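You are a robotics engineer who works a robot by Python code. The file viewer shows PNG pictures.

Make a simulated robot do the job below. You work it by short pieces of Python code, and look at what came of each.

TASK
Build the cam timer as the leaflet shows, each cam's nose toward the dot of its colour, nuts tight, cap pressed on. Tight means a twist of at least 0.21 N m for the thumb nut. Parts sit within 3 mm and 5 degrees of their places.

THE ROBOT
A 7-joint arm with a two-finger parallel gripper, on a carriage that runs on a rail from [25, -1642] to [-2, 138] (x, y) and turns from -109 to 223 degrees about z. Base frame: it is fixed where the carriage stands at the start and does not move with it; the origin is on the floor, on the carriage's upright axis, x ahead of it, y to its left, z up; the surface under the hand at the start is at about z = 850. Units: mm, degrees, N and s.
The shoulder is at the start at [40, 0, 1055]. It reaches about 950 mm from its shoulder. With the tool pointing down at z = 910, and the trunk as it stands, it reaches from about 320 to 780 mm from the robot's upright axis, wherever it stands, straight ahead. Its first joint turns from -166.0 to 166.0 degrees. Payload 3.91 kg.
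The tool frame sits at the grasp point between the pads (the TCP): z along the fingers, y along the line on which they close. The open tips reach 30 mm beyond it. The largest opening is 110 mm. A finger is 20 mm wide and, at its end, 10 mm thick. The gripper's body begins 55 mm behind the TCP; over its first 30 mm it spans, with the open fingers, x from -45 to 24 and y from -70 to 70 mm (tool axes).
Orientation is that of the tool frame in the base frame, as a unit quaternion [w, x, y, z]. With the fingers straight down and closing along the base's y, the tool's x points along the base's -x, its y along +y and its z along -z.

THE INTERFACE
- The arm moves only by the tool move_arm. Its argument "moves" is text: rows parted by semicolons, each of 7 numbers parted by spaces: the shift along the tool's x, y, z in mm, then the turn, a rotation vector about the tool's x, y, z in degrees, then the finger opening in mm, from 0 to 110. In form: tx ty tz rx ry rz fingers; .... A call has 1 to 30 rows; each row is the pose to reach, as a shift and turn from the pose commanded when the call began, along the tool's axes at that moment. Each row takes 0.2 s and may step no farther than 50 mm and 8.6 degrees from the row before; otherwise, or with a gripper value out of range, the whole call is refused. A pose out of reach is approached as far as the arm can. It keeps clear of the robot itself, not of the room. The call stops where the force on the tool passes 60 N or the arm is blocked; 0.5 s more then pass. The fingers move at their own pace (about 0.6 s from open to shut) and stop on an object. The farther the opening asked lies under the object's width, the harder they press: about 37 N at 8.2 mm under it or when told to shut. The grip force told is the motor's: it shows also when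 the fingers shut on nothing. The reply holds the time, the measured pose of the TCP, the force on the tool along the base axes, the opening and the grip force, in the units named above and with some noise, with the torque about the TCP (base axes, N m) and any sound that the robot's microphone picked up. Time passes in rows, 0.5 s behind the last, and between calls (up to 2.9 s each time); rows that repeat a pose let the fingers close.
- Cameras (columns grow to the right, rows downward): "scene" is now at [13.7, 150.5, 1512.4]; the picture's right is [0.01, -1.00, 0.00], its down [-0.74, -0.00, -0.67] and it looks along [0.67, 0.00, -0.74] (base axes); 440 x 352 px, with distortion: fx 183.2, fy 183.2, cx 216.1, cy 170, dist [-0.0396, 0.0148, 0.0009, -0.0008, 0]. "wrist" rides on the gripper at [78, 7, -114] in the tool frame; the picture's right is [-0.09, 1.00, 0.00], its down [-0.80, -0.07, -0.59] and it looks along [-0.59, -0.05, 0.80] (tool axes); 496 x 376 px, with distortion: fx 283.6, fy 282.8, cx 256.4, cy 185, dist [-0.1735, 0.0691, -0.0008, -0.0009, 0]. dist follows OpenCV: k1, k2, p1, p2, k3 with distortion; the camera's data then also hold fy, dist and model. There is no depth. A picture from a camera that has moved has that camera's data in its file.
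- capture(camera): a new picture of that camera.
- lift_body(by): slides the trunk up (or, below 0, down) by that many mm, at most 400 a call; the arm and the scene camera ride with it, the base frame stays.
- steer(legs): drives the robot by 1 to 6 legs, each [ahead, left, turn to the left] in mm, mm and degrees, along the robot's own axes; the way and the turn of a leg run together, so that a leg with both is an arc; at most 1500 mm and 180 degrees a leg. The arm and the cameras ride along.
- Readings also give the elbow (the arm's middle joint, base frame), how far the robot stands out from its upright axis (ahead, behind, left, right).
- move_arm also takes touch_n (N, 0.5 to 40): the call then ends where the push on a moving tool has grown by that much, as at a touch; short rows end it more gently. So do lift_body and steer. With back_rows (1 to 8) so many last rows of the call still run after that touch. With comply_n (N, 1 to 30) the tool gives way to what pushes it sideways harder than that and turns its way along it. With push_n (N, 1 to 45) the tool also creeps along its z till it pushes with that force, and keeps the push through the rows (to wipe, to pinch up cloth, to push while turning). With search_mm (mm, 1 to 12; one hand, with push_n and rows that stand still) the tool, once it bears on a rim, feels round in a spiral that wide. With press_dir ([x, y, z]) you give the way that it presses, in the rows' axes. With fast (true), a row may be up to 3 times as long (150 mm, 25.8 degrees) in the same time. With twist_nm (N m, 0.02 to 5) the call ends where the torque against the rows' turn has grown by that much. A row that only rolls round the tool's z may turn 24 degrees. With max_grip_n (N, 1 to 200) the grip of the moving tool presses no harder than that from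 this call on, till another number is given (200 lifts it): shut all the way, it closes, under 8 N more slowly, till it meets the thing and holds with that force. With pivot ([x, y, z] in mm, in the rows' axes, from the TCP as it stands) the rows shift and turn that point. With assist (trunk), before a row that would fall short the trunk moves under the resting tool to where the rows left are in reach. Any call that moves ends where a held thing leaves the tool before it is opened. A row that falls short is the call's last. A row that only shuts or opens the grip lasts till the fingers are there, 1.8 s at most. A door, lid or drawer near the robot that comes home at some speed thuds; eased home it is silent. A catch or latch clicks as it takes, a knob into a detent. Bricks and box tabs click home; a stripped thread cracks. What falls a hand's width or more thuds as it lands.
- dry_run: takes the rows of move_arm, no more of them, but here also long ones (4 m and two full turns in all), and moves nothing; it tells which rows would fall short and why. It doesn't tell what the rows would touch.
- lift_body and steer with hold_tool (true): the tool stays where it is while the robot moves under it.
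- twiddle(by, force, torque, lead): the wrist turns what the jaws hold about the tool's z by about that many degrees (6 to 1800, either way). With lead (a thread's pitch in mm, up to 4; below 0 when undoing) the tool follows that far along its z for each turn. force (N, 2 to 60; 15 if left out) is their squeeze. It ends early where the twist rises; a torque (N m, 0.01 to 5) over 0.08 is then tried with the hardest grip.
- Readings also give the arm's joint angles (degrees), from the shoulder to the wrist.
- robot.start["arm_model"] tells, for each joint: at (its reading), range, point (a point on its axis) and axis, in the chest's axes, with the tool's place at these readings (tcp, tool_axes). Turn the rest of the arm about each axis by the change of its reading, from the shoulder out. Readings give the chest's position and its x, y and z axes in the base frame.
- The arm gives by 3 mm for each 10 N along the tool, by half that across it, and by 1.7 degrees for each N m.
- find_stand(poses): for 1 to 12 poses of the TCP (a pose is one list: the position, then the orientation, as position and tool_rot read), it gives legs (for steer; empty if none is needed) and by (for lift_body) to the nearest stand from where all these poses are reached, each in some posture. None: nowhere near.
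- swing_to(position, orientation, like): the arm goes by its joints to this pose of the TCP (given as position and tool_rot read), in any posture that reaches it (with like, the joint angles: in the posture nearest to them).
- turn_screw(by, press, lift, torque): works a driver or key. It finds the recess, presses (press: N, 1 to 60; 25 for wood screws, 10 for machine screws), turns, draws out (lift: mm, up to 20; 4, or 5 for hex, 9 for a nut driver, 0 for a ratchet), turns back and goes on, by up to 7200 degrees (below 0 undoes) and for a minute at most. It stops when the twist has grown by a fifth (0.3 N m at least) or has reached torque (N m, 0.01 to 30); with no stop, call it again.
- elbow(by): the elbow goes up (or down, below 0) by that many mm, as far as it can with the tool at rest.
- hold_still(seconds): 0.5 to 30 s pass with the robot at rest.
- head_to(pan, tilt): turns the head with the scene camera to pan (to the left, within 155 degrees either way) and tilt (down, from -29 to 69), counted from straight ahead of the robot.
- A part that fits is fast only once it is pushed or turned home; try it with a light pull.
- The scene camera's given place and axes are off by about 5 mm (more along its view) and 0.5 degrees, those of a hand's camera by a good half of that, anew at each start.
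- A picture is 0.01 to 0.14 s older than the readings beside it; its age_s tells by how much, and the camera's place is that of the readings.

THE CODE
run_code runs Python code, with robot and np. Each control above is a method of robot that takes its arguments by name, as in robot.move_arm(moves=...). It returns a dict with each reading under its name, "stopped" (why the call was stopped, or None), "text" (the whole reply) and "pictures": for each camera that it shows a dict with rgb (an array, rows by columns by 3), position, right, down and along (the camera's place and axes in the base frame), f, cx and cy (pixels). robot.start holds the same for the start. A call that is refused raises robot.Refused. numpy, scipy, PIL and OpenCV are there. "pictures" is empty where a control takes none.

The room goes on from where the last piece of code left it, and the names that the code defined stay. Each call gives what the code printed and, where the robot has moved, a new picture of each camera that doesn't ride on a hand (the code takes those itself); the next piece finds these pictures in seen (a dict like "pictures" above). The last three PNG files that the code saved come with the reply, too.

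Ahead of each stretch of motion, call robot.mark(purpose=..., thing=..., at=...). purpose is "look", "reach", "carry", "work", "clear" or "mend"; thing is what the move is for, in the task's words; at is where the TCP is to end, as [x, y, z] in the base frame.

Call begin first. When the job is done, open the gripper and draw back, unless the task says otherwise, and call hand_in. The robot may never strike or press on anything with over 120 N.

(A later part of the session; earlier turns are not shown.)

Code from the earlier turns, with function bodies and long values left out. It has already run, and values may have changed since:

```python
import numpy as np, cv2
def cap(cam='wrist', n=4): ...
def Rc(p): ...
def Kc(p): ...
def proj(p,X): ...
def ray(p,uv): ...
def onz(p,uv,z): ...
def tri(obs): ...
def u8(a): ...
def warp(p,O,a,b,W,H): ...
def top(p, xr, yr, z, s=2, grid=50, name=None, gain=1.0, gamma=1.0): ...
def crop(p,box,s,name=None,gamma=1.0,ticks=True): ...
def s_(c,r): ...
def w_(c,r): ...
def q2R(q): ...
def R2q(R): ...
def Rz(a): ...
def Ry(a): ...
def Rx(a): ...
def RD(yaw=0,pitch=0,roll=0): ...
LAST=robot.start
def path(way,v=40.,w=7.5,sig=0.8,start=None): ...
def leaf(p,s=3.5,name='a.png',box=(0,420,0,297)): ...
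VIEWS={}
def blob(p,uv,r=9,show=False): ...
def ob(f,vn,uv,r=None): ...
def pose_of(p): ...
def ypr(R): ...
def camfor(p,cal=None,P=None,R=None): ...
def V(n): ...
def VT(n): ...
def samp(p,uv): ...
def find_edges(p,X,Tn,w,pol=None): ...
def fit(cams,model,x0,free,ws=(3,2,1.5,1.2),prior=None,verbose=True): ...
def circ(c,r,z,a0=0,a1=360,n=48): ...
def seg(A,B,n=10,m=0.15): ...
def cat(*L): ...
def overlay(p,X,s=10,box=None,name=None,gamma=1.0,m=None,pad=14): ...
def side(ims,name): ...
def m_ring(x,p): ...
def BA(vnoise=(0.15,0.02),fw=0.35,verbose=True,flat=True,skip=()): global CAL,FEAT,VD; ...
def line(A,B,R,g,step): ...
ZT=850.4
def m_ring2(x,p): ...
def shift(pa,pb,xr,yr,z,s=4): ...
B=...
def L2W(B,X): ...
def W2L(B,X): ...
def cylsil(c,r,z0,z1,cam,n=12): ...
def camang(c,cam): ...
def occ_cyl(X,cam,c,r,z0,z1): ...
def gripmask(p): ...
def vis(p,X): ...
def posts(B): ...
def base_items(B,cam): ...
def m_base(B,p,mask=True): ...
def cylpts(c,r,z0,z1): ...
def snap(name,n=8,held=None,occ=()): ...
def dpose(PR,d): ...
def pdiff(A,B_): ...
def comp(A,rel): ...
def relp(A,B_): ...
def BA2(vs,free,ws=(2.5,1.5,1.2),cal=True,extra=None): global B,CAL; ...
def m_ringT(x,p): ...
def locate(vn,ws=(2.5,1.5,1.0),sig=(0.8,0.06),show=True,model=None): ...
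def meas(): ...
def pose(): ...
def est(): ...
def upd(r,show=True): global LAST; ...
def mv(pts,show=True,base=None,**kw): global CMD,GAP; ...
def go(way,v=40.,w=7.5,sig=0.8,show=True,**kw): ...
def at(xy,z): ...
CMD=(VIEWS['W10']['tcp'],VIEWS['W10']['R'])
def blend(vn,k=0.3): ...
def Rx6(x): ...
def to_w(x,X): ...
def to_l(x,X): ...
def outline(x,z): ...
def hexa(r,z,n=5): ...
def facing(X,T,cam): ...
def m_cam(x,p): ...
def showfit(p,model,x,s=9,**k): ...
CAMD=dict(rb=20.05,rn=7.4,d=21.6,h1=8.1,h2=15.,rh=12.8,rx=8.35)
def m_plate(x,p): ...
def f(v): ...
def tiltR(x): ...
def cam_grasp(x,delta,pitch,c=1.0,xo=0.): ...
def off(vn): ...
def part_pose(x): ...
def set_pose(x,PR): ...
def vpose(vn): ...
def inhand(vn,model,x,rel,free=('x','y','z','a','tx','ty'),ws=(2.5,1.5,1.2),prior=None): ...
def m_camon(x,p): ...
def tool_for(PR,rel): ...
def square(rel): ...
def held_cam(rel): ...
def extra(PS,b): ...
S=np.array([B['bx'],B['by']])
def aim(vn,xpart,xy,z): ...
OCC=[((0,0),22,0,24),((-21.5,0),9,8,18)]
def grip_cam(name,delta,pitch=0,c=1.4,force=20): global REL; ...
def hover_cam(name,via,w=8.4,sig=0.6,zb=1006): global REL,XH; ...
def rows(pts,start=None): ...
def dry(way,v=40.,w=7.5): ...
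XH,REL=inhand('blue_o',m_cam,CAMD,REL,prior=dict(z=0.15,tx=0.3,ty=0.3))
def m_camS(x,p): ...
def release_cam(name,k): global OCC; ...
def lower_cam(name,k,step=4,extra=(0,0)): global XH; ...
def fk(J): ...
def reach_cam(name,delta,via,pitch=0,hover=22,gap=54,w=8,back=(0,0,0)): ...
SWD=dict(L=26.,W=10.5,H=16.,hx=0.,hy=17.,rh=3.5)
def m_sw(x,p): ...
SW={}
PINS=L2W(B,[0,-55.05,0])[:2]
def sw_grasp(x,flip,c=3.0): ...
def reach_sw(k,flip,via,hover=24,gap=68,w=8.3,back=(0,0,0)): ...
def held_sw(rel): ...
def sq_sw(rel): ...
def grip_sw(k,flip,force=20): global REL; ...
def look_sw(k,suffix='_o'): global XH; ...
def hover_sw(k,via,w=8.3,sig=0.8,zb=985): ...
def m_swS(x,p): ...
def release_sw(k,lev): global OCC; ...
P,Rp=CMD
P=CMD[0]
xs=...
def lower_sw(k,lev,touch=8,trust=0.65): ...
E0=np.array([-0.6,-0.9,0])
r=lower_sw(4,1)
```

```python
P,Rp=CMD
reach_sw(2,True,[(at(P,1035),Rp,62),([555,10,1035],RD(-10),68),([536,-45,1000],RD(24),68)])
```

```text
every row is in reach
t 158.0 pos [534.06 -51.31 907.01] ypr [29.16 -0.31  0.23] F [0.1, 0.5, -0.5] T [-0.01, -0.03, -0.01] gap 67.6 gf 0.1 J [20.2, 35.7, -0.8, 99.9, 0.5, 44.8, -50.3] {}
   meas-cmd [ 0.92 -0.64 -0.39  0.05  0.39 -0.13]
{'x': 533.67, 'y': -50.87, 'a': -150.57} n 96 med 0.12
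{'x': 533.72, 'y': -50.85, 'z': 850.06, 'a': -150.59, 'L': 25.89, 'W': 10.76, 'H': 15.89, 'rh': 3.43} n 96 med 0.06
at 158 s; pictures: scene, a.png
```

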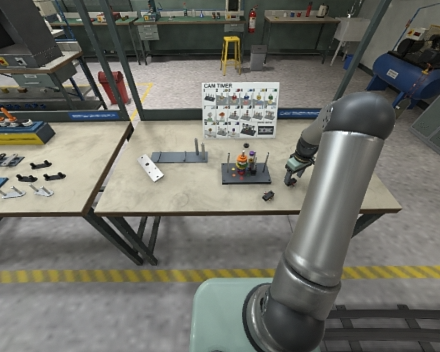

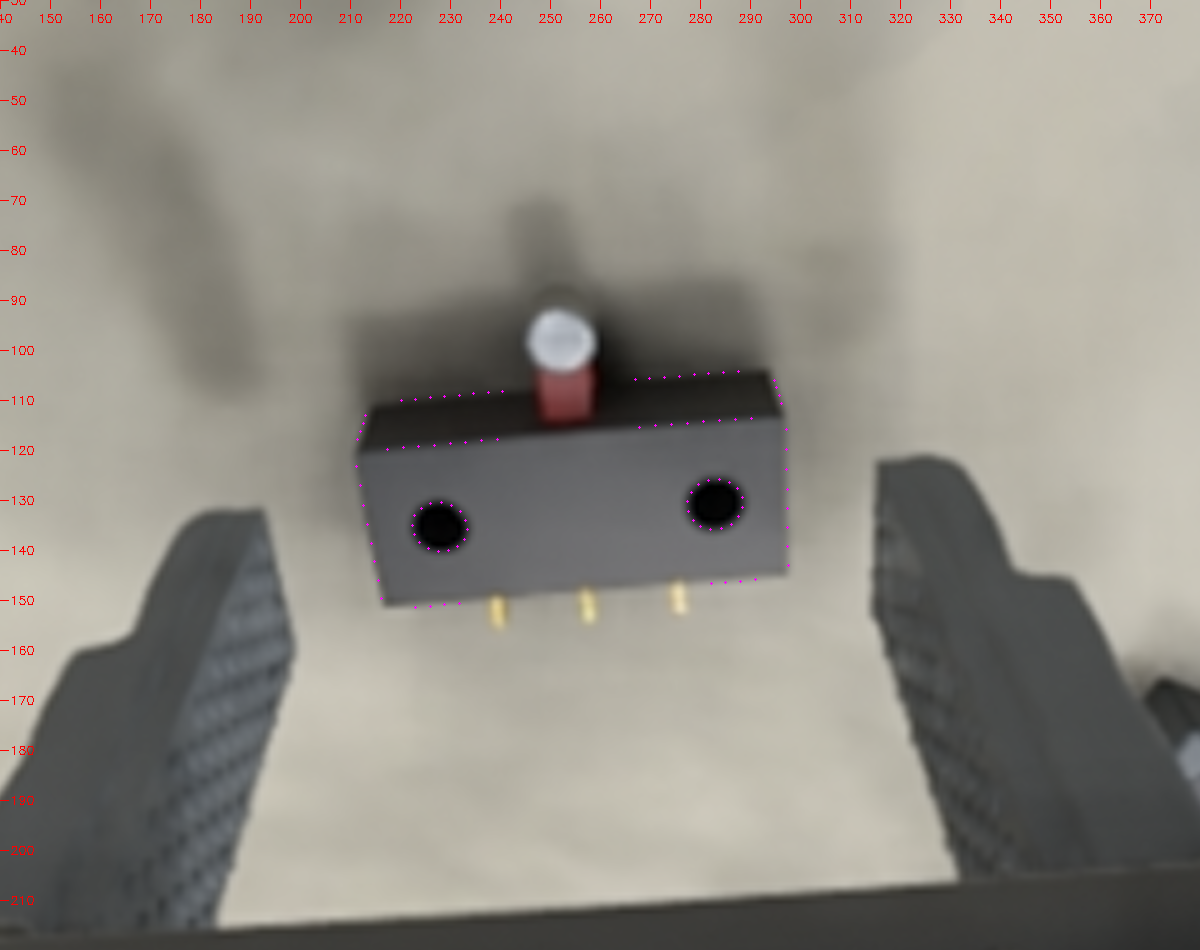

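```python
_src_free=['x','y','z','a','rh']
def grip_sw(k,flip,force=20):
    global REL
    x=dict(SW[k],**SWD); vn='sw%d_h'%k; G,RG=sw_grasp(x,flip); G=G+off(vn)
    pts=path([(G,RG,60)],v=9,sig=0.6,start=CMD); mv(pts+[pts[-1],(G,RG,0),(G,RG,0)],max_grip_n=force)
    vg='sw%d_g'%k; snap(vg); blend(vg,0.2); p=VIEWS[vg]; p['tcp']=0.5*(p['tcp']+G-off(vn))
    y=fit([V(vg)],m_sw,x,['x','y','a'],ws=(3,2,1.2)); y2=fit([V(vg)],m_sw,y,['x','y','z','a','W','rh'],ws=(1.5,1.2))
    y=fit([V(vg)],m_sw,dict(y,z=ZT+0.5*np.clip(y2['z']-ZT,-1.5,1.5)),['x','y','a'],ws=(1.2,),verbose=False)
    REL=sq_sw(relp(vpose(vg),part_pose(y))); print('REL',REL[0],np.degrees(np.arctan2(REL[1][1,0],abs(REL[1][0,0])))); showfit(V(vg),m_sw,y,s=5,box=(140,30,380,220),name='b.png',gamma=0.8)
    assert 49<LAST['finger_gap']<52.5
grip_sw(2,True)
P=CMD[0]
hover_sw(2,lambda Pp,Rp:[(P+np.array([0,0,55]),RD(24),0),([545,-15,1025],RD(-15),0),([578,90,1045],RD(-72),0),(Pp+np.array([-1,-2,12]),RD(-87),0)])
```

```text
t 160.2 pos [532.46 -49.79 882.88] ypr [29.51 -0.12 -0.  ] F [-0.3, 0.5, -1.5] T [0.04, -0.01, 0.0] gap 51.6 gf 18.4 J [20.4, 37.7, -0.5, 100.9, 0.5, 41.3, -50.7] {'mean force': [0.19, 0.0, -0.02]}
   meas-cmd [-0.47  0.57 -0.83 -0.06  0.1   0.08]
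{'x': 533.8, 'y': -49.86, 'a': -150.67} n 71 med 0.14
{'x': 533.88, 'y': -49.82, 'z': 850.24, 'a': -150.67, 'W': 10.81, 'rh': 3.5} n 71 med 0.07
REL [-0.96  0.11 32.9 ] 0.08351181241299777
rows 19
every row is in reach
t 164.3 pos [ 588.82  122.45 1018.6 ] ypr [-89.18   0.22  -0.09] F [0.8, 0.6, -0.6] T [0.02, 0.01, 0.01] gap 51.6 gf 17.7 J [-16.1, 31.3, -24.6, 90.1, 13.9, 61.9, 77.2] {}
   meas-cmd [ 1.03 -0.91 -0.31 -0.32  0.09 -0.  ]
sw2_o true [ 588.72  122.49 1018.08] [-89.18  -0.    -0.04] -cmd [ 0.94 -0.87 -0.83 -0.09  0.04  0.  ] n 73 med 0.21
{'x': 588.74, 'y': 121.71, 'z': 985.17, 'a': 90.74} n 71 med 0.23
  in hand [-0.78  0.02 32.9 ] change [ 0.18 -0.09 -0.    0.    0.   -0.01]
off pins 0.8274054377156972 -0.7436978308101487 yaw err 0.0081237188138914 tilt -0.08761051559752653 0.03972582963294384
at 164 s; pictures: scene, b.png, a.png
```

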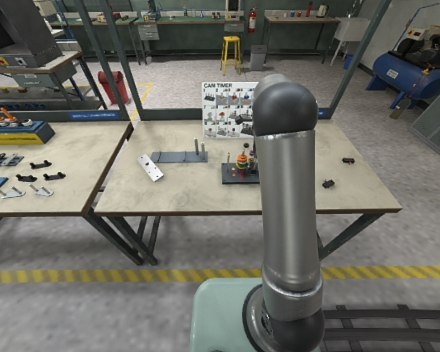

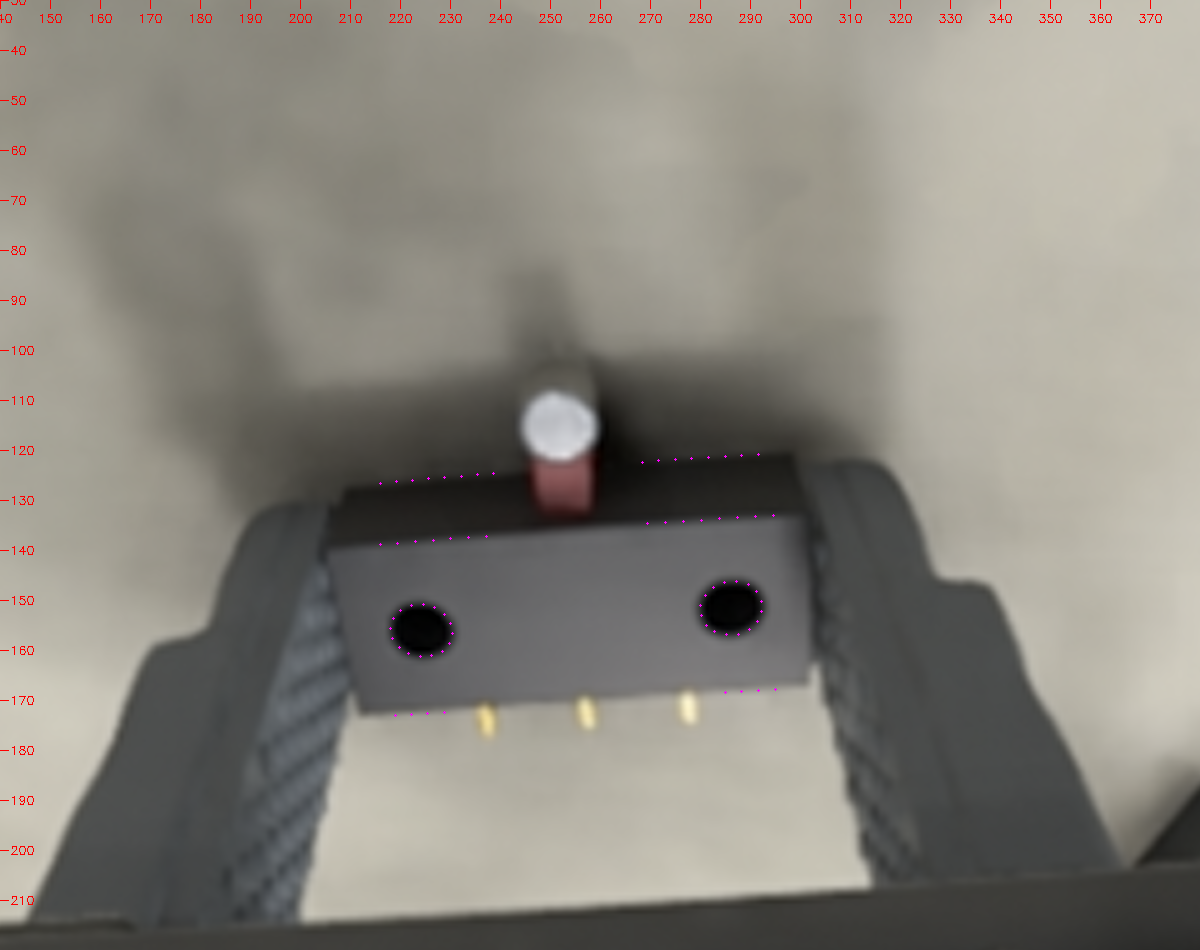

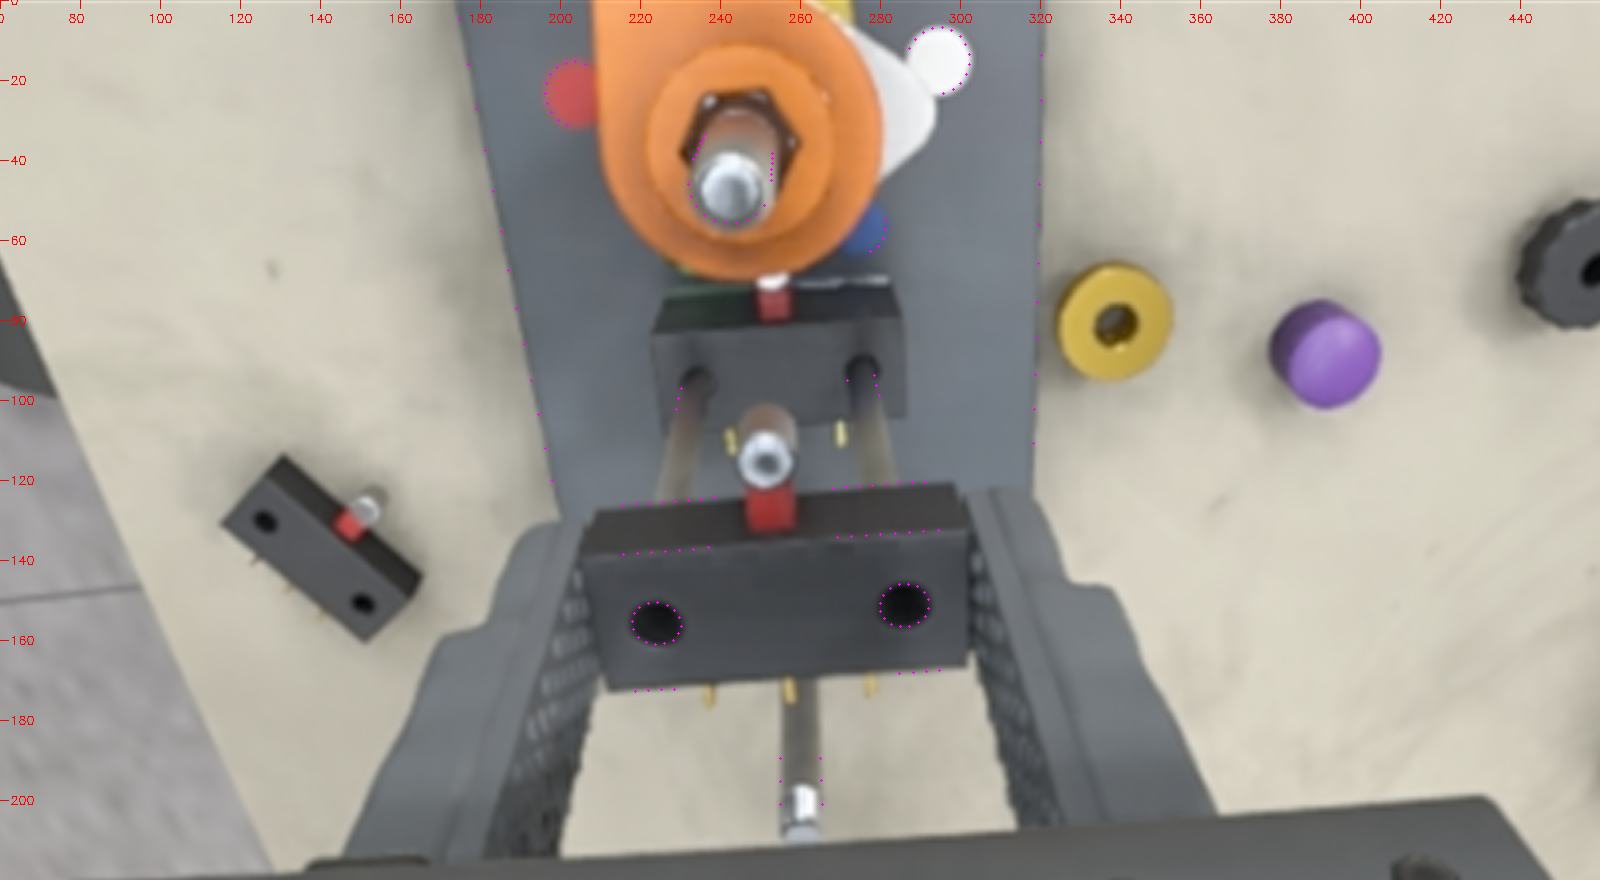

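```python
E0=np.array([-0.4,-0.8,0])
r=lower_sw(2,2)
if not r['stopped']: release_sw(2,2)
```

```text
t 169.0 pos [587.64 123.22 941.19] ypr [-89.13   0.18  -0.06] F [-0.1, -0.1, 0.4] T [-0.01, 0.02, -0.01] gap 51.6 gf 17.8 J [-14.8, 36.8, -22.6, 94.5, 16.6, 52.2, 75.1] {}
   meas-cmd [-0.39 -0.82  0.62 -0.28  0.06  0.05]
sw2_d true [587.98 123.22 940.07] [-89.17  -0.01  -0.04] -cmd [-0.04 -0.83 -0.5  -0.08  0.04  0.02] n 53 med 0.19
off pins 0.1784830648460911 -0.1901032923902619 above seat 1.3237720227033378
t 169.6 pos [587.84 123.33 940.99] ypr [-89.13   0.18  -0.06] F [0.3, -0.1, 0.2] T [-0.01, 0.02, 0.0] gap 59.6 gf 0.1 J [-14.8, 36.8, -22.6, 94.4, 16.6, 52.2, 75.1] {'mean force': [0.16, 0.01, -0.19]}
   meas-cmd [-0.18 -0.72  0.42 -0.28  0.06  0.06]
sw2_r true [588.23 123.29 939.72] [-89.17   0.01  -0.04] -cmd [ 0.2  -0.75 -0.85 -0.1   0.04  0.02] n 70 med 0.21
{'x': 588.23, 'z': 905.33, 'a': 90.29} n 22 med 0.14
seat 39.48937793863399 wanted 40
at 170 s; pictures: scene, a.png, b.png
```

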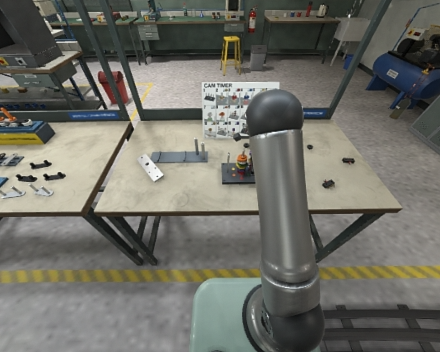

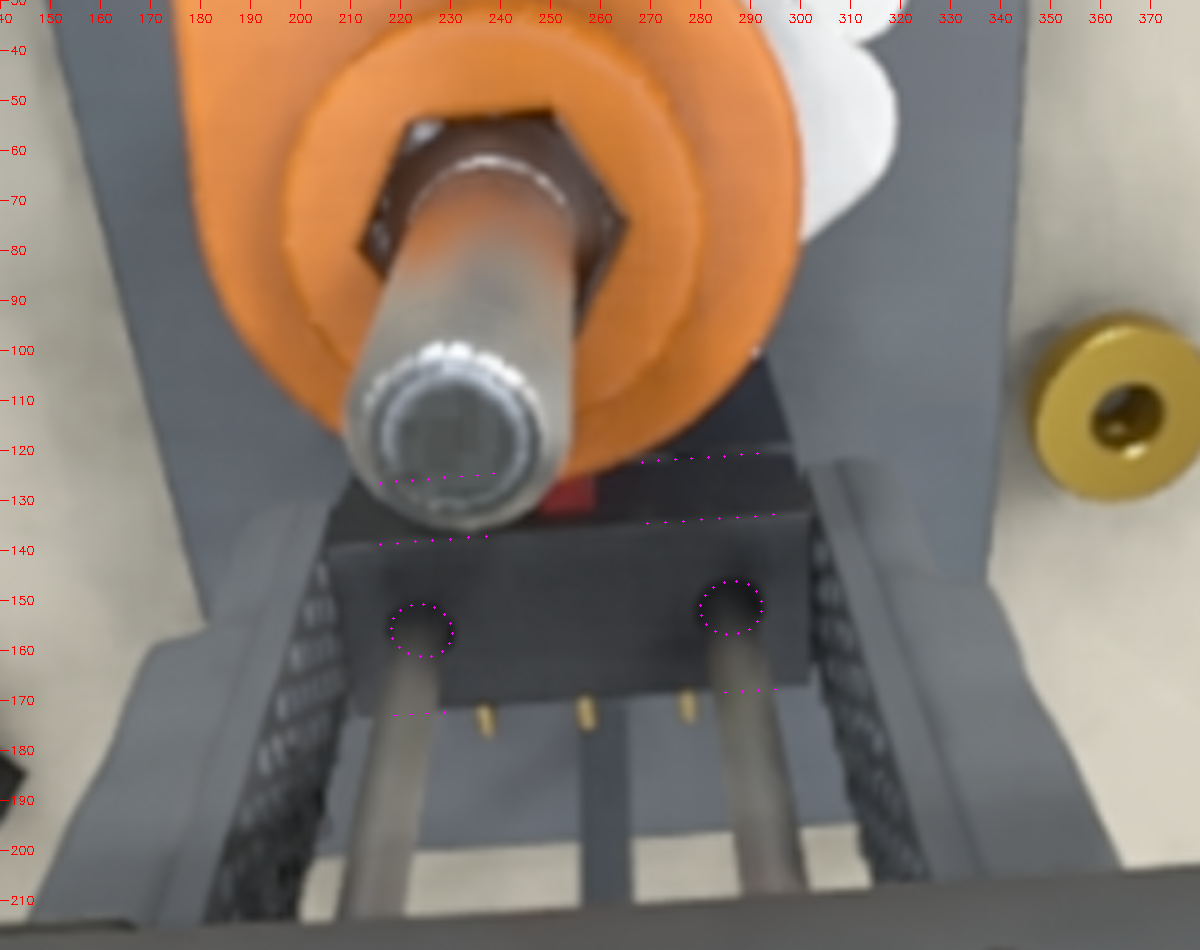

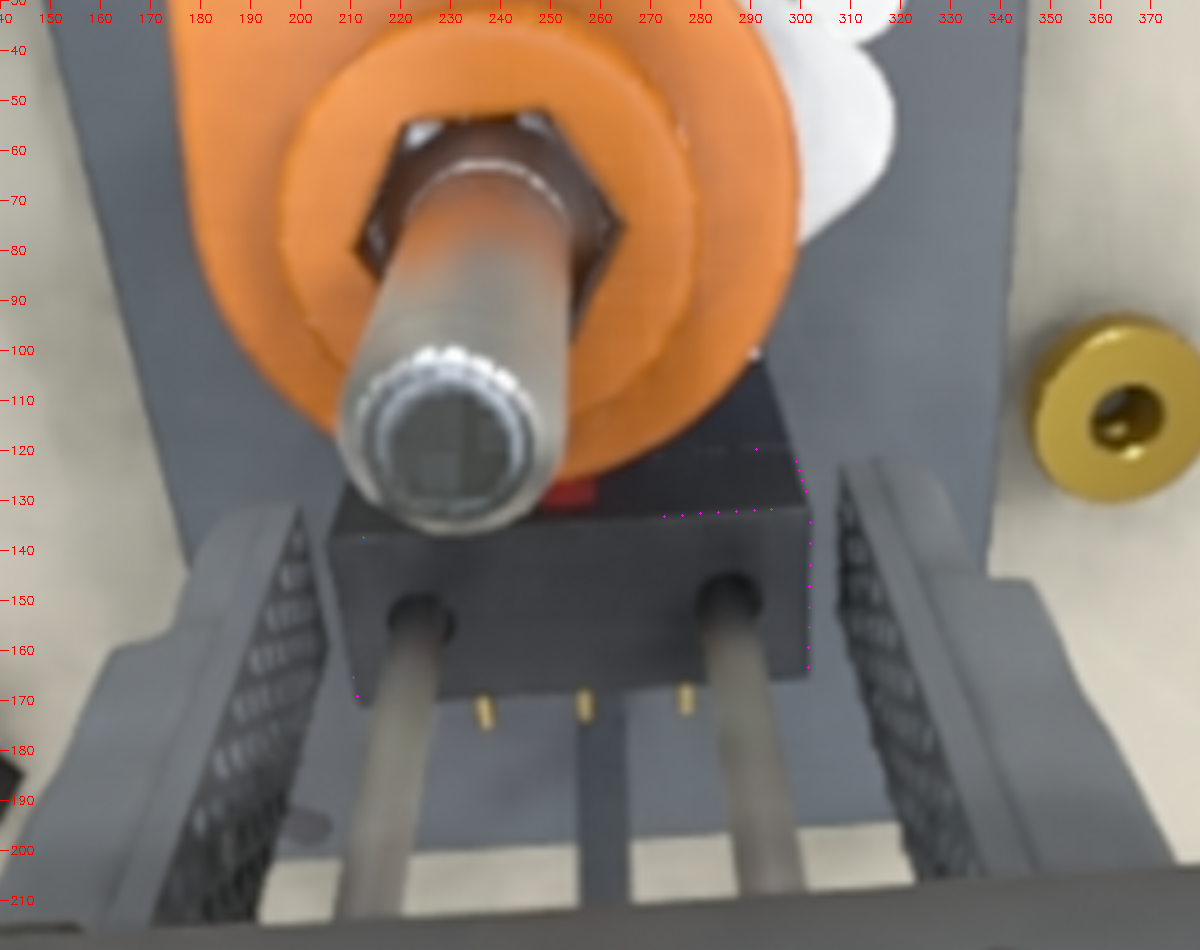

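```python
P,Rp=CMD
reach_sw(3,False,[(at(P,1035),Rp,62),([545,-90,1035],RD(-5),68),([523,-205,995],RD(21),68)])
```

```text
every row is in reach
t 174.3 pos [ 520.77 -220.4   907.65] ypr [23.49 -0.37  0.16] F [-0.4, 0.2, 0.2] T [-0.01, 0.02, 0.0] gap 67.9 gf 0.1 J [33.8, 44.2, -4.1, 83.2, 3.4, 52.9, -62.3] {}
   meas-cmd [ 0.78 -0.61  0.25 -0.01  0.4  -0.38]
{'x': 521.08, 'y': -221.28, 'a': 23.92} n 88 med 0.15
{'x': 521.03, 'y': -221.29, 'z': 850.23, 'a': 23.9, 'L': 26.0, 'W': 10.73, 'H': 16.06, 'rh': 3.42} n 88 med 0.09
at 174 s; pictures: scene, a.png
```

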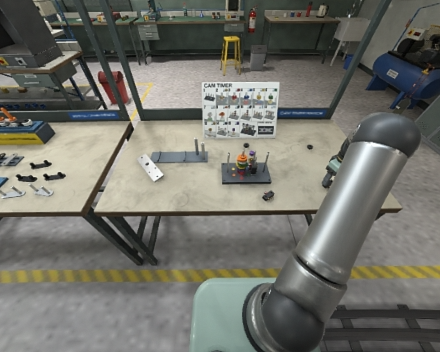

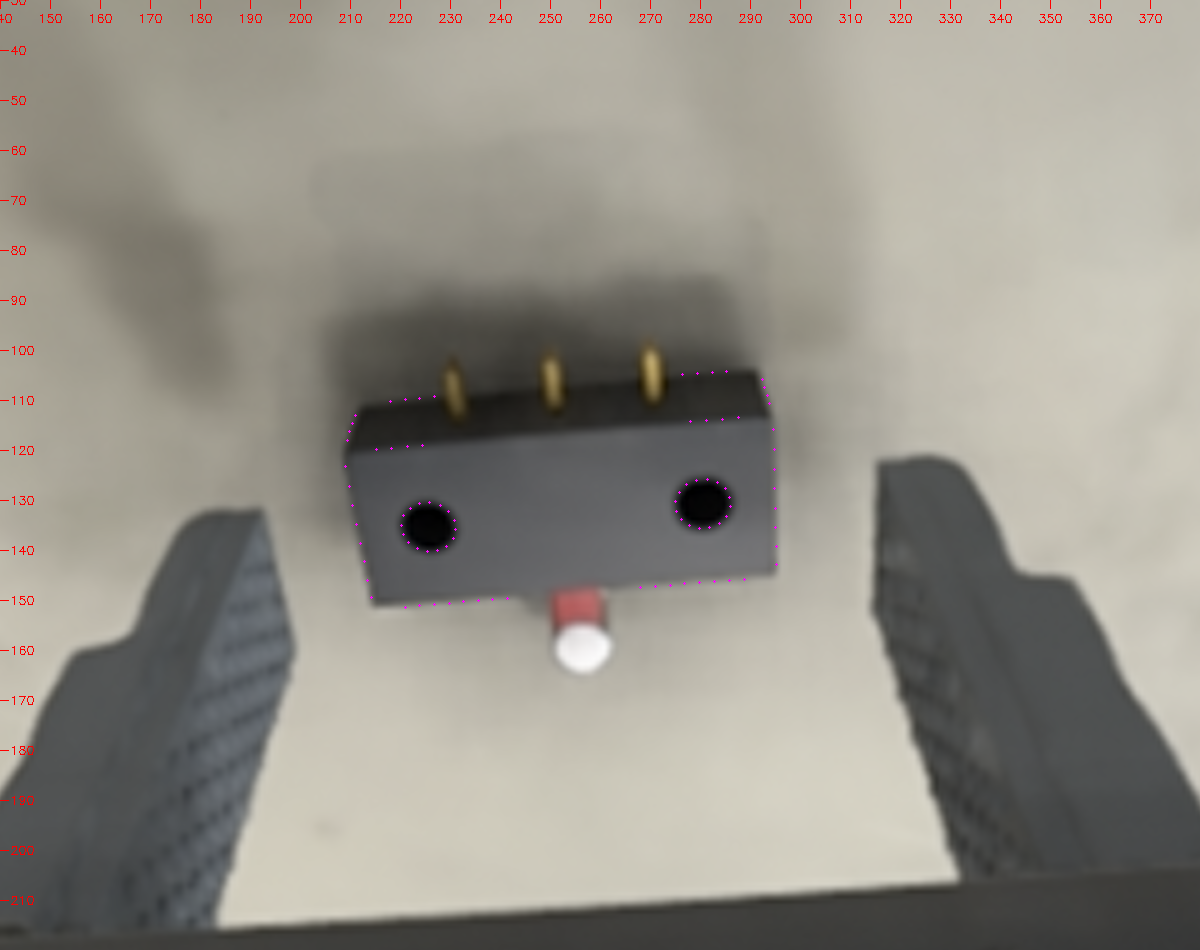

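```python
grip_sw(3,False)
P=CMD[0]
hover_sw(3,lambda Pp,Rp:[(P+np.array([2,6,55]),RD(27),0),([550,-70,1028],RD(58),0),([582,88,1045],RD(86),0),(Pp+np.array([-1,-2,12]),Rp,0)])
```

```text
t 176.4 pos [ 520.56 -222.06  883.33] ypr [23.97 -0.26  0.14] F [0.4, -0.4, -0.5] T [-0.01, -0.01, -0.01] gap 51.7 gf 18.4 J [34.1, 46.5, -3.9, 83.3, 3.4, 50.6, -62.8] {'mean force': [0.43, -0.17, 0.0]}
   meas-cmd [ 0.11 -1.26  0.13  0.02  0.3   0.05]
{'x': 521.25, 'y': -221.15, 'a': 23.74} n 63 med 0.20
{'x': 521.4, 'y': -221.1, 'z': 850.21, 'a': 23.72, 'W': 10.79, 'rh': 3.48} n 63 med 0.10
REL [-0.74  0.11 33.05] -0.10951568785543414
rows 15
every row is in reach
t 179.7 pos [ 588.31  122.45 1018.92] ypr [90.79 -0.4   0.18] F [0.2, -0.2, -0.5] T [0.02, -0.01, -0.02] gap 51.7 gf 18.5 J [12.4, 29.9, 15.3, 90.3, -9.1, 61.1, -85.4] {}
   meas-cmd [ 0.29  0.61 -0.13 -0.19  0.18 -0.05]
sw3_o true [ 587.61  123.32 1018.46] [90.83 -0.26  0.07] -cmd [-0.41  1.48 -0.59 -0.05  0.07 -0.02] n 71 med 0.22
{'x': 587.51, 'y': 123.96, 'z': 985.39, 'a': 90.7} n 64 med 0.23
  in hand [-0.8   0.06 33.06] change [-0.05 -0.05  0.01 -0.   -0.    0.01]
off pins -0.4028410115430461 1.507399929703908 yaw err -0.03274279214650733 tilt -0.05137638455919944 0.07088547134685796
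at 180 s; pictures: scene, b.png, a.png
```

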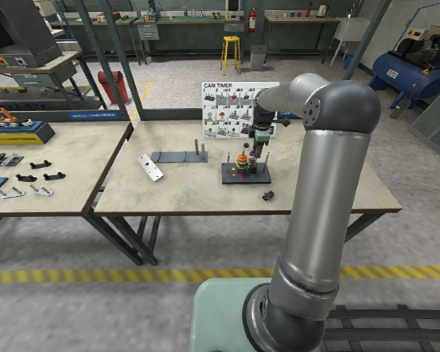

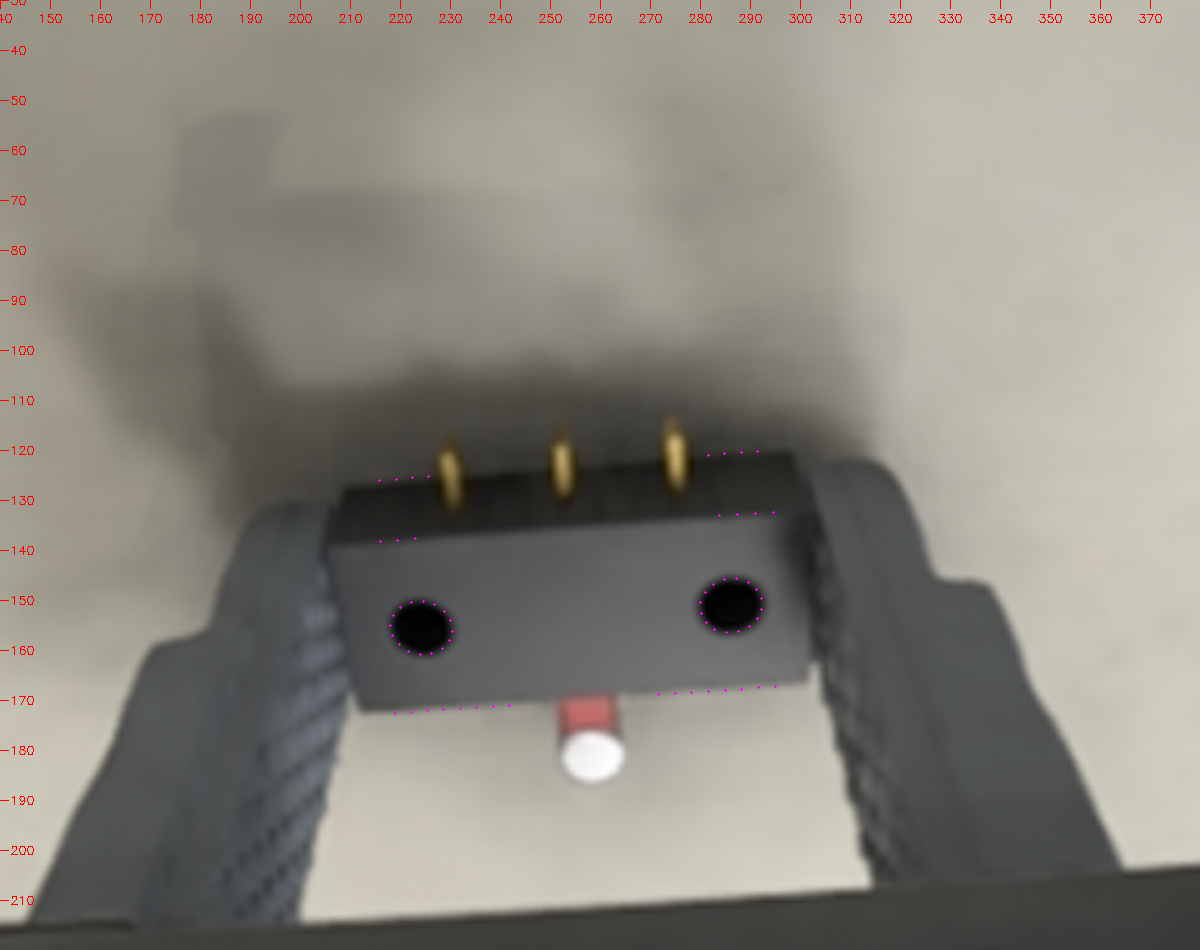

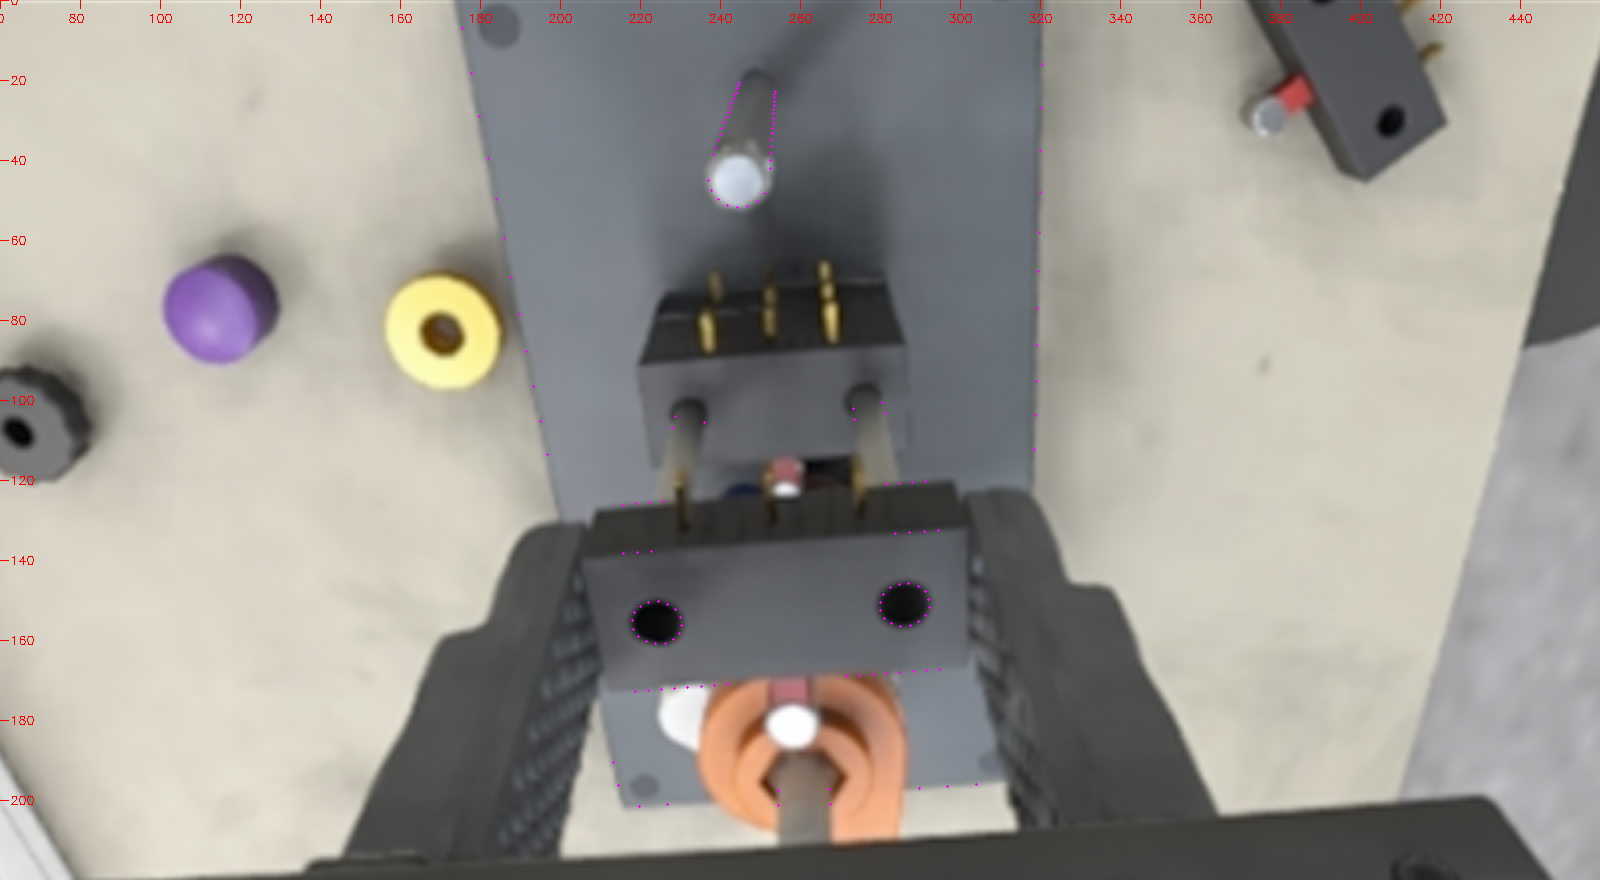

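```python
p=V('sw3_o'); uv=blob(p,(244.3,45.2),9); uv=blob(p,uv,9); print(uv,W2L(B,onz(p,uv,B['bz']+B['hst'])))
xs=fit([p],m_swS,dict(SWD,x=PINS[0],y=PINS[1],z=B['bz']+40,a=90+B['ba'],pins=57),['x','y','a'],ws=(3,2,1.2)); print(xs['x']-PINS[0],xs['y']-PINS[1])
xo=fit([p],m_camS,dict(CAMD,x=S[0],y=S[1],z=B['bz']+88,a=120.7),['x','y'],ws=(2,1.2)); print(xo['x']-S[0],xo['y']-S[1])
for vn in ('blue_o','yellow_o','orange_o'):
    q=V(vn); u0=proj(q,L2W(B,[0,B['sL'],B['hst']])); u=blob(q,u0,8); u=blob(q,u,8); print(vn,u0,u,W2L(B,onz(q,u,B['bz']+B['hst'])))
xs2=fit([p,V('sw2_r')],m_swS,dict(xs),['x','y','z','a'],ws=(2,1.2)); print(xs2['z']-B['bz'])
```

```text
[243.91  45.12] [   0.35 -107.6   121.32]
{'x': 588.69, 'y': 123.55, 'a': 90.26} n 37 med 0.11
0.7785341636539442 1.09693575081414
{'x': 587.33, 'y': 178.07} n 26 med 0.30
0.12983152118681573 0.5723389973942403
blue_o [301.7   35.06] [301.59  35.4 ] [  0.03  61.84 121.32]
yellow_o [189.79  48.19] [189.53  48.5 ] [ -0.23  61.99 121.32]
orange_o [265.2   21.69] [265.92  21.87] [  0.39  61.97 121.32]
{'x': 588.33, 'y': 123.22, 'z': 906.6, 'a': 90.15} n 55 med 0.19
40.760145106046366
at 180 s; pictures: none, as the robot has not moved
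```

```python
def nudge(vn,dx,dy):
    VIEWS[vn]['tcp']=VIEWS[vn]['tcp']+np.array([dx,dy,0]); XH['x']+=dx; XH['y']+=dy
nudge('sw3_o',-0.35,-0.6)
E0=np.array([-0.3,0.3,0])
r=lower_sw(3,3)
if not r['stopped']: release_sw(3,3)
```

```text
t 183.5 pos [588.12 121.55 956.21] ypr [90.7  -0.38  0.18] F [-0.3, 0.1, -0.7] T [-0.01, 0.02, 0.04] gap 51.7 gf 18.5 J [12.0, 34.5, 14.4, 93.7, -10.6, 53.3, -84.3] {}
   meas-cmd [-0.29  0.15 -0.29 -0.17  0.18 -0.17]
sw3_d true [588.49 121.71 955.59] [90.82 -0.23  0.08] -cmd [ 0.08  0.31 -0.9  -0.03  0.07 -0.05] n 62 med 0.31
off pins 0.42140603357324835 -0.14234729094407328 above seat 0.7012277302007988
t 184.1 pos [588.24 121.54 956.26] ypr [90.7  -0.34  0.13] F [0.2, 0.6, 0.6] T [0.01, 0.0, 0.01] gap 59.7 gf 0.0 J [11.9, 34.5, 14.4, 93.7, -10.6, 53.3, -84.3] {'mean force': [-0.49, 0.07, -0.27]}
   meas-cmd [-0.17  0.15 -0.24 -0.13  0.13 -0.17]
sw3_r true [588.62 121.65 955.64] [90.81 -0.23  0.07] -cmd [ 0.21  0.26 -0.86 -0.02  0.07 -0.06] n 77 med 0.40
{'x': 588.31, 'z': 921.69, 'a': 90.94} n 26 med 0.16
seat 55.85228186790425 wanted 56
at 184 s; pictures: scene, a.png, b.png
```

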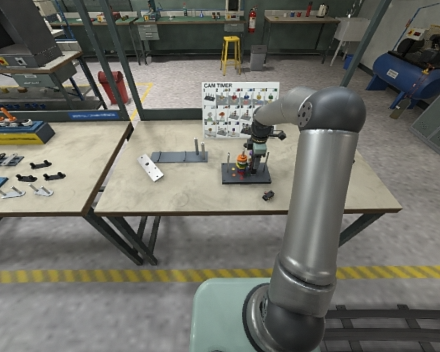

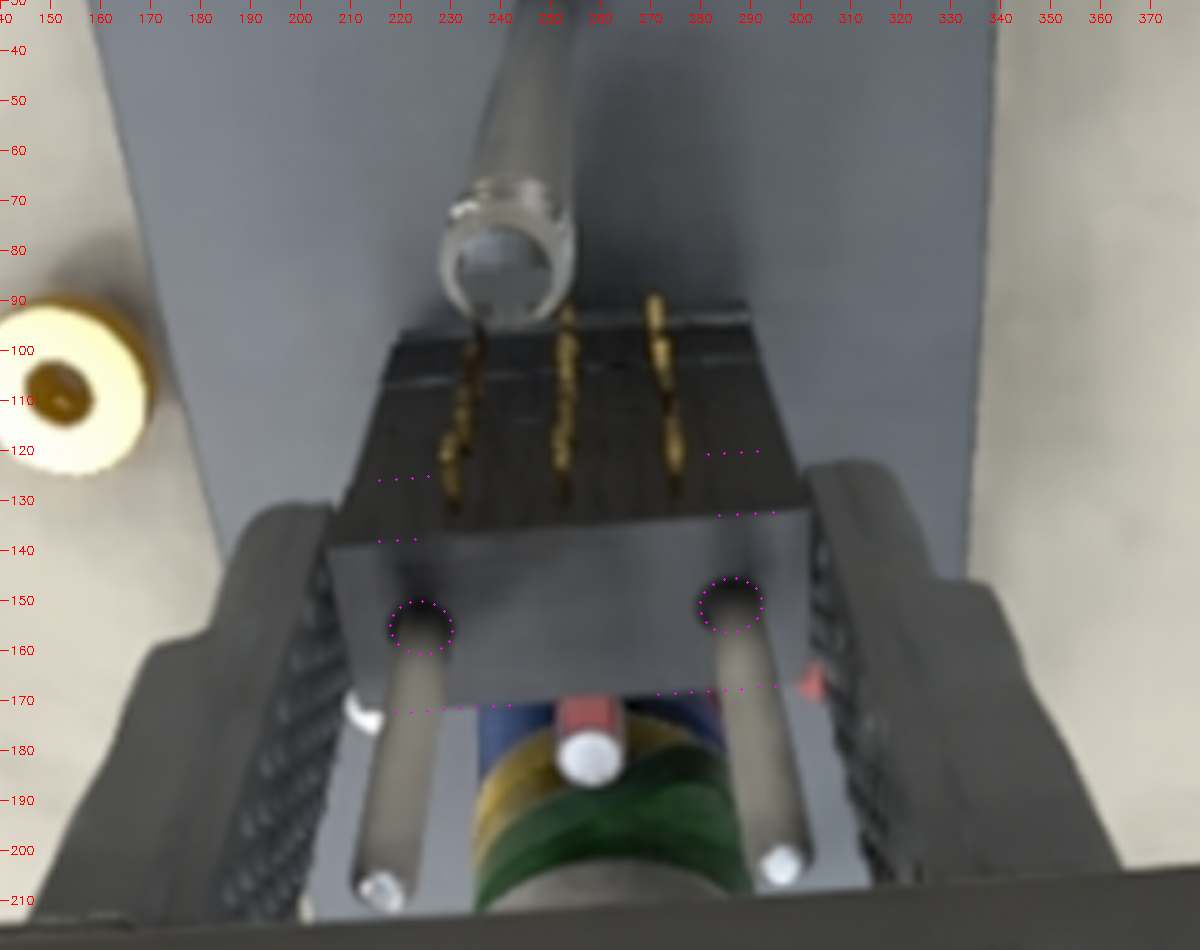

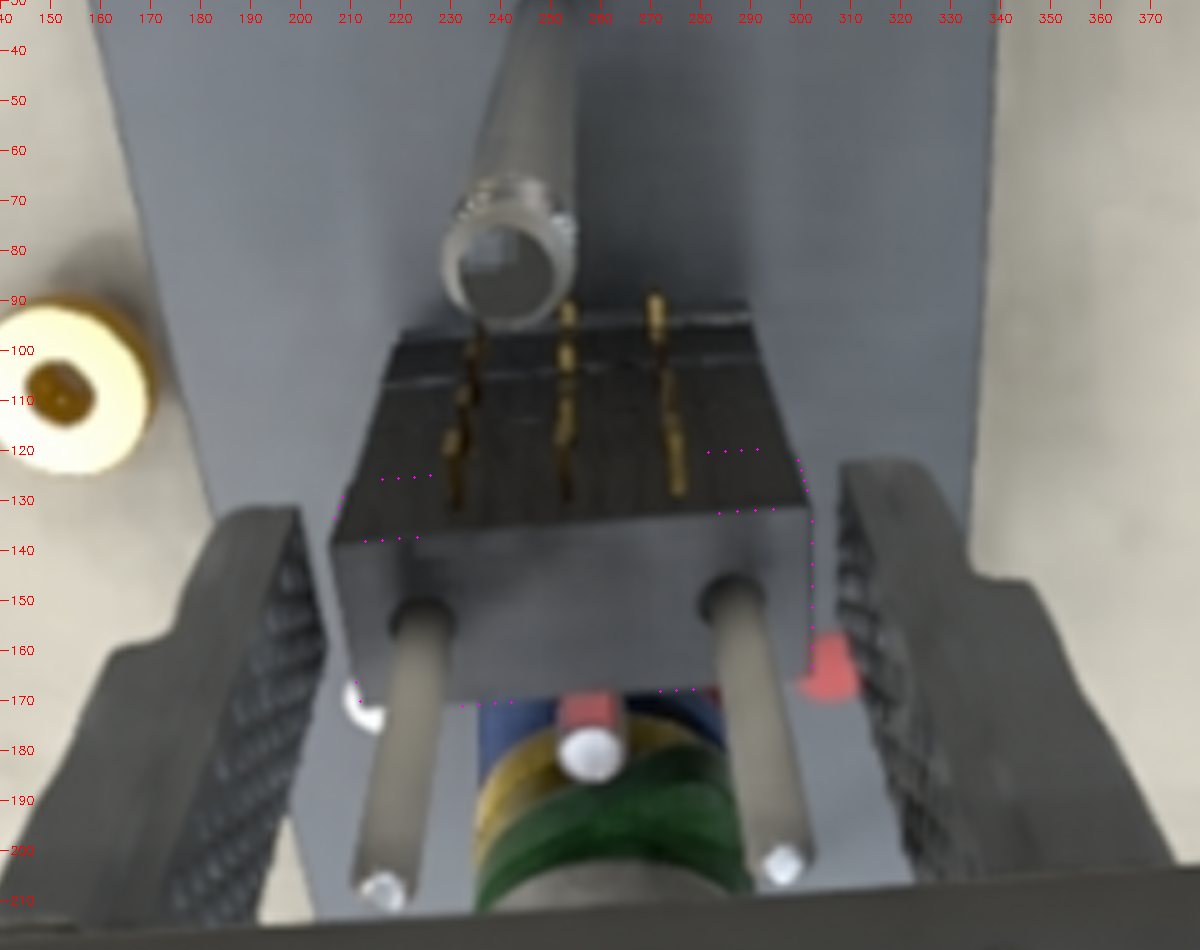

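```python
P,Rp=CMD
reach_sw(1,False,[(at(P,1035),Rp,62),([480,78,1030],RD(48),68)])
```

```text
every row is in reach
t 187.3 pos [456.24  67.46 906.89] ypr [36.29 -0.1   0.03] F [0.1, 1.0, 0.7] T [0.0, -0.01, -0.02] gap 67.7 gf 0.1 J [12.9, 23.9, 4.0, 121.5, -3.0, 34.7, -43.2] {}
   meas-cmd [-0.45 -0.82 -0.51 -0.03  0.1  -0.16]
{'x': 456.53, 'y': 68.17, 'a': 36.36} n 88 med 0.19
{'x': 456.48, 'y': 68.14, 'z': 850.41, 'a': 36.35, 'L': 25.97, 'W': 10.75, 'H': 15.89, 'rh': 3.47} n 88 med 0.07
at 187 s; pictures: scene, a.png
```

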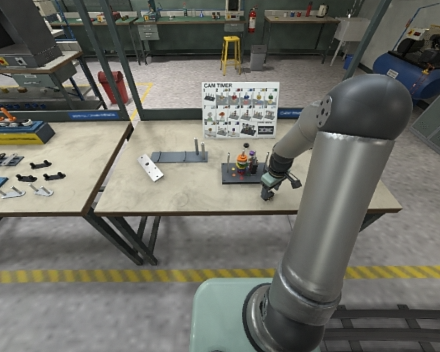

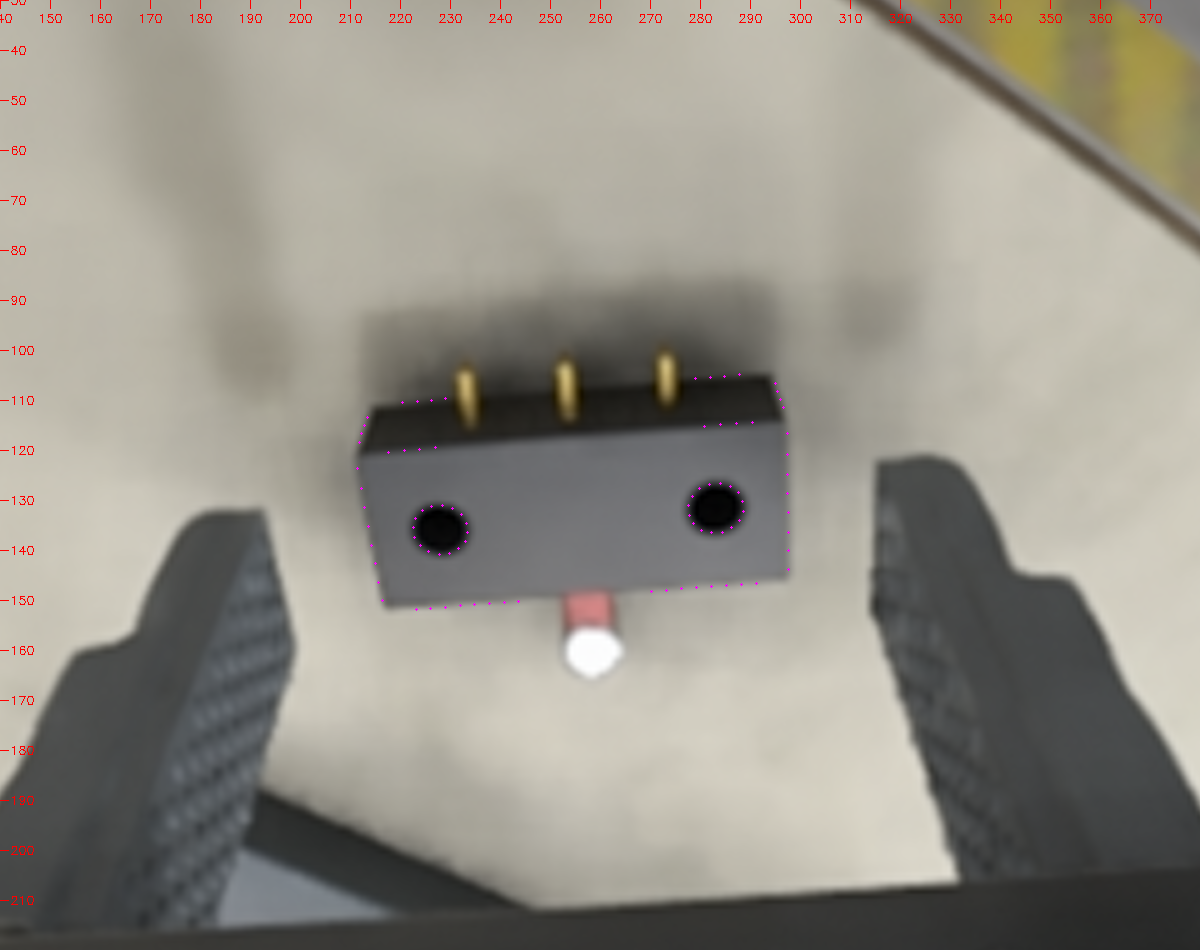

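```python
grip_sw(1,False)
P=CMD[0]
hover_sw(1,lambda Pp,Rp:[(P+np.array([2,1,60]),RD(40),0),([485,85,1030],RD(62),0),([565,116,1043],RD(86),0),(Pp+np.array([-2,-1,12]),Rp,0)])
def cross(vn,lev):
    p=V(vn); u0=proj(p,L2W(B,[0,B['sR'],B['hst']])); uv=blob(p,u0,9); uv=blob(p,uv,9); a=onz(p,uv,B['bz']+B['hst'])-L2W(B,[0,B['sR'],B['hst']])
    xs=fit([p],m_swS,dict(SWD,x=PINS[0],y=PINS[1],z=B['bz']+8+16*lev,a=90+B['ba'],pins=113-24-16*lev),['x','y','a'],ws=(3,2,1.2))
    xo=fit([p],m_camS,dict(CAMD,x=S[0],y=S[1],z=B['bz']+88,a=120.7),['x','y'],ws=(2,1.2)); print('stud',a[:2],'stack',xs['x']-PINS[0],xs['y']-PINS[1],'cam',xo['x']-S[0],xo['y']-S[1])
cross('sw1_o',3)
```

```text
t 189.3 pos [456.92  68.51 883.66] ypr [36.35 -0.09 -0.06] F [0.6, 0.2, 0.5] T [0.0, -0.01, -0.01] gap 51.7 gf 18.7 J [12.5, 26.8, 3.7, 121.9, -3.4, 31.4, -42.7] {'mean force': [0.07, 0.01, 0.38]}
   meas-cmd [ 0.03 -0.31 -0.15 -0.1   0.03 -0.  ]
{'x': 456.18, 'y': 68.1, 'a': 36.15} n 63 med 0.21
{'x': 456.51, 'y': 68.27, 'z': 849.84, 'a': 36.18, 'W': 10.84, 'rh': 3.53} n 63 med 0.08
REL [ 0.39  0.11 33.42] -0.11011394978223854
rows 12
every row is in reach
t 192.2 pos [ 589.01  123.02 1017.54] ypr [90.69 -0.32 -0.03] F [0.6, -0.2, -0.4] T [0.0, 0.01, 0.02] gap 51.7 gf 19.0 J [11.9, 29.9, 14.6, 90.3, -8.7, 60.9, -85.6] {}
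   meas-cmd [ 1.    0.14 -1.89 -0.25 -0.03 -0.16]
sw1_o true [ 588.57  123.41 1017.71] [90.8  -0.14  0.  ] -cmd [ 0.55  0.53 -1.72 -0.07 -0.   -0.04] n 70 med 0.27
{'x': 588.55, 'y': 122.96, 'z': 984.27, 'a': 90.65} n 63 med 0.24
  in hand [ 0.37  0.03 33.44] change [-0.02 -0.09  0.01 -0.   -0.    0.04]
off pins 0.6399810635398353 0.5021665888442755 yaw err -0.0839148449509537 tilt -0.06881396330096495 -0.0005969129634789945
{'x': 588.59, 'y': 122.2, 'a': 90.41} n 37 med 0.38
{'x': 587.3, 'y': 178.0} n 27 med 0.32
stud [0.41 0.6 ] stack 0.6826994088621632 -0.2548004459172546 cam 0.09561526730010428 0.5013657344262015
at 192 s; pictures: scene, b.png, a.png
```

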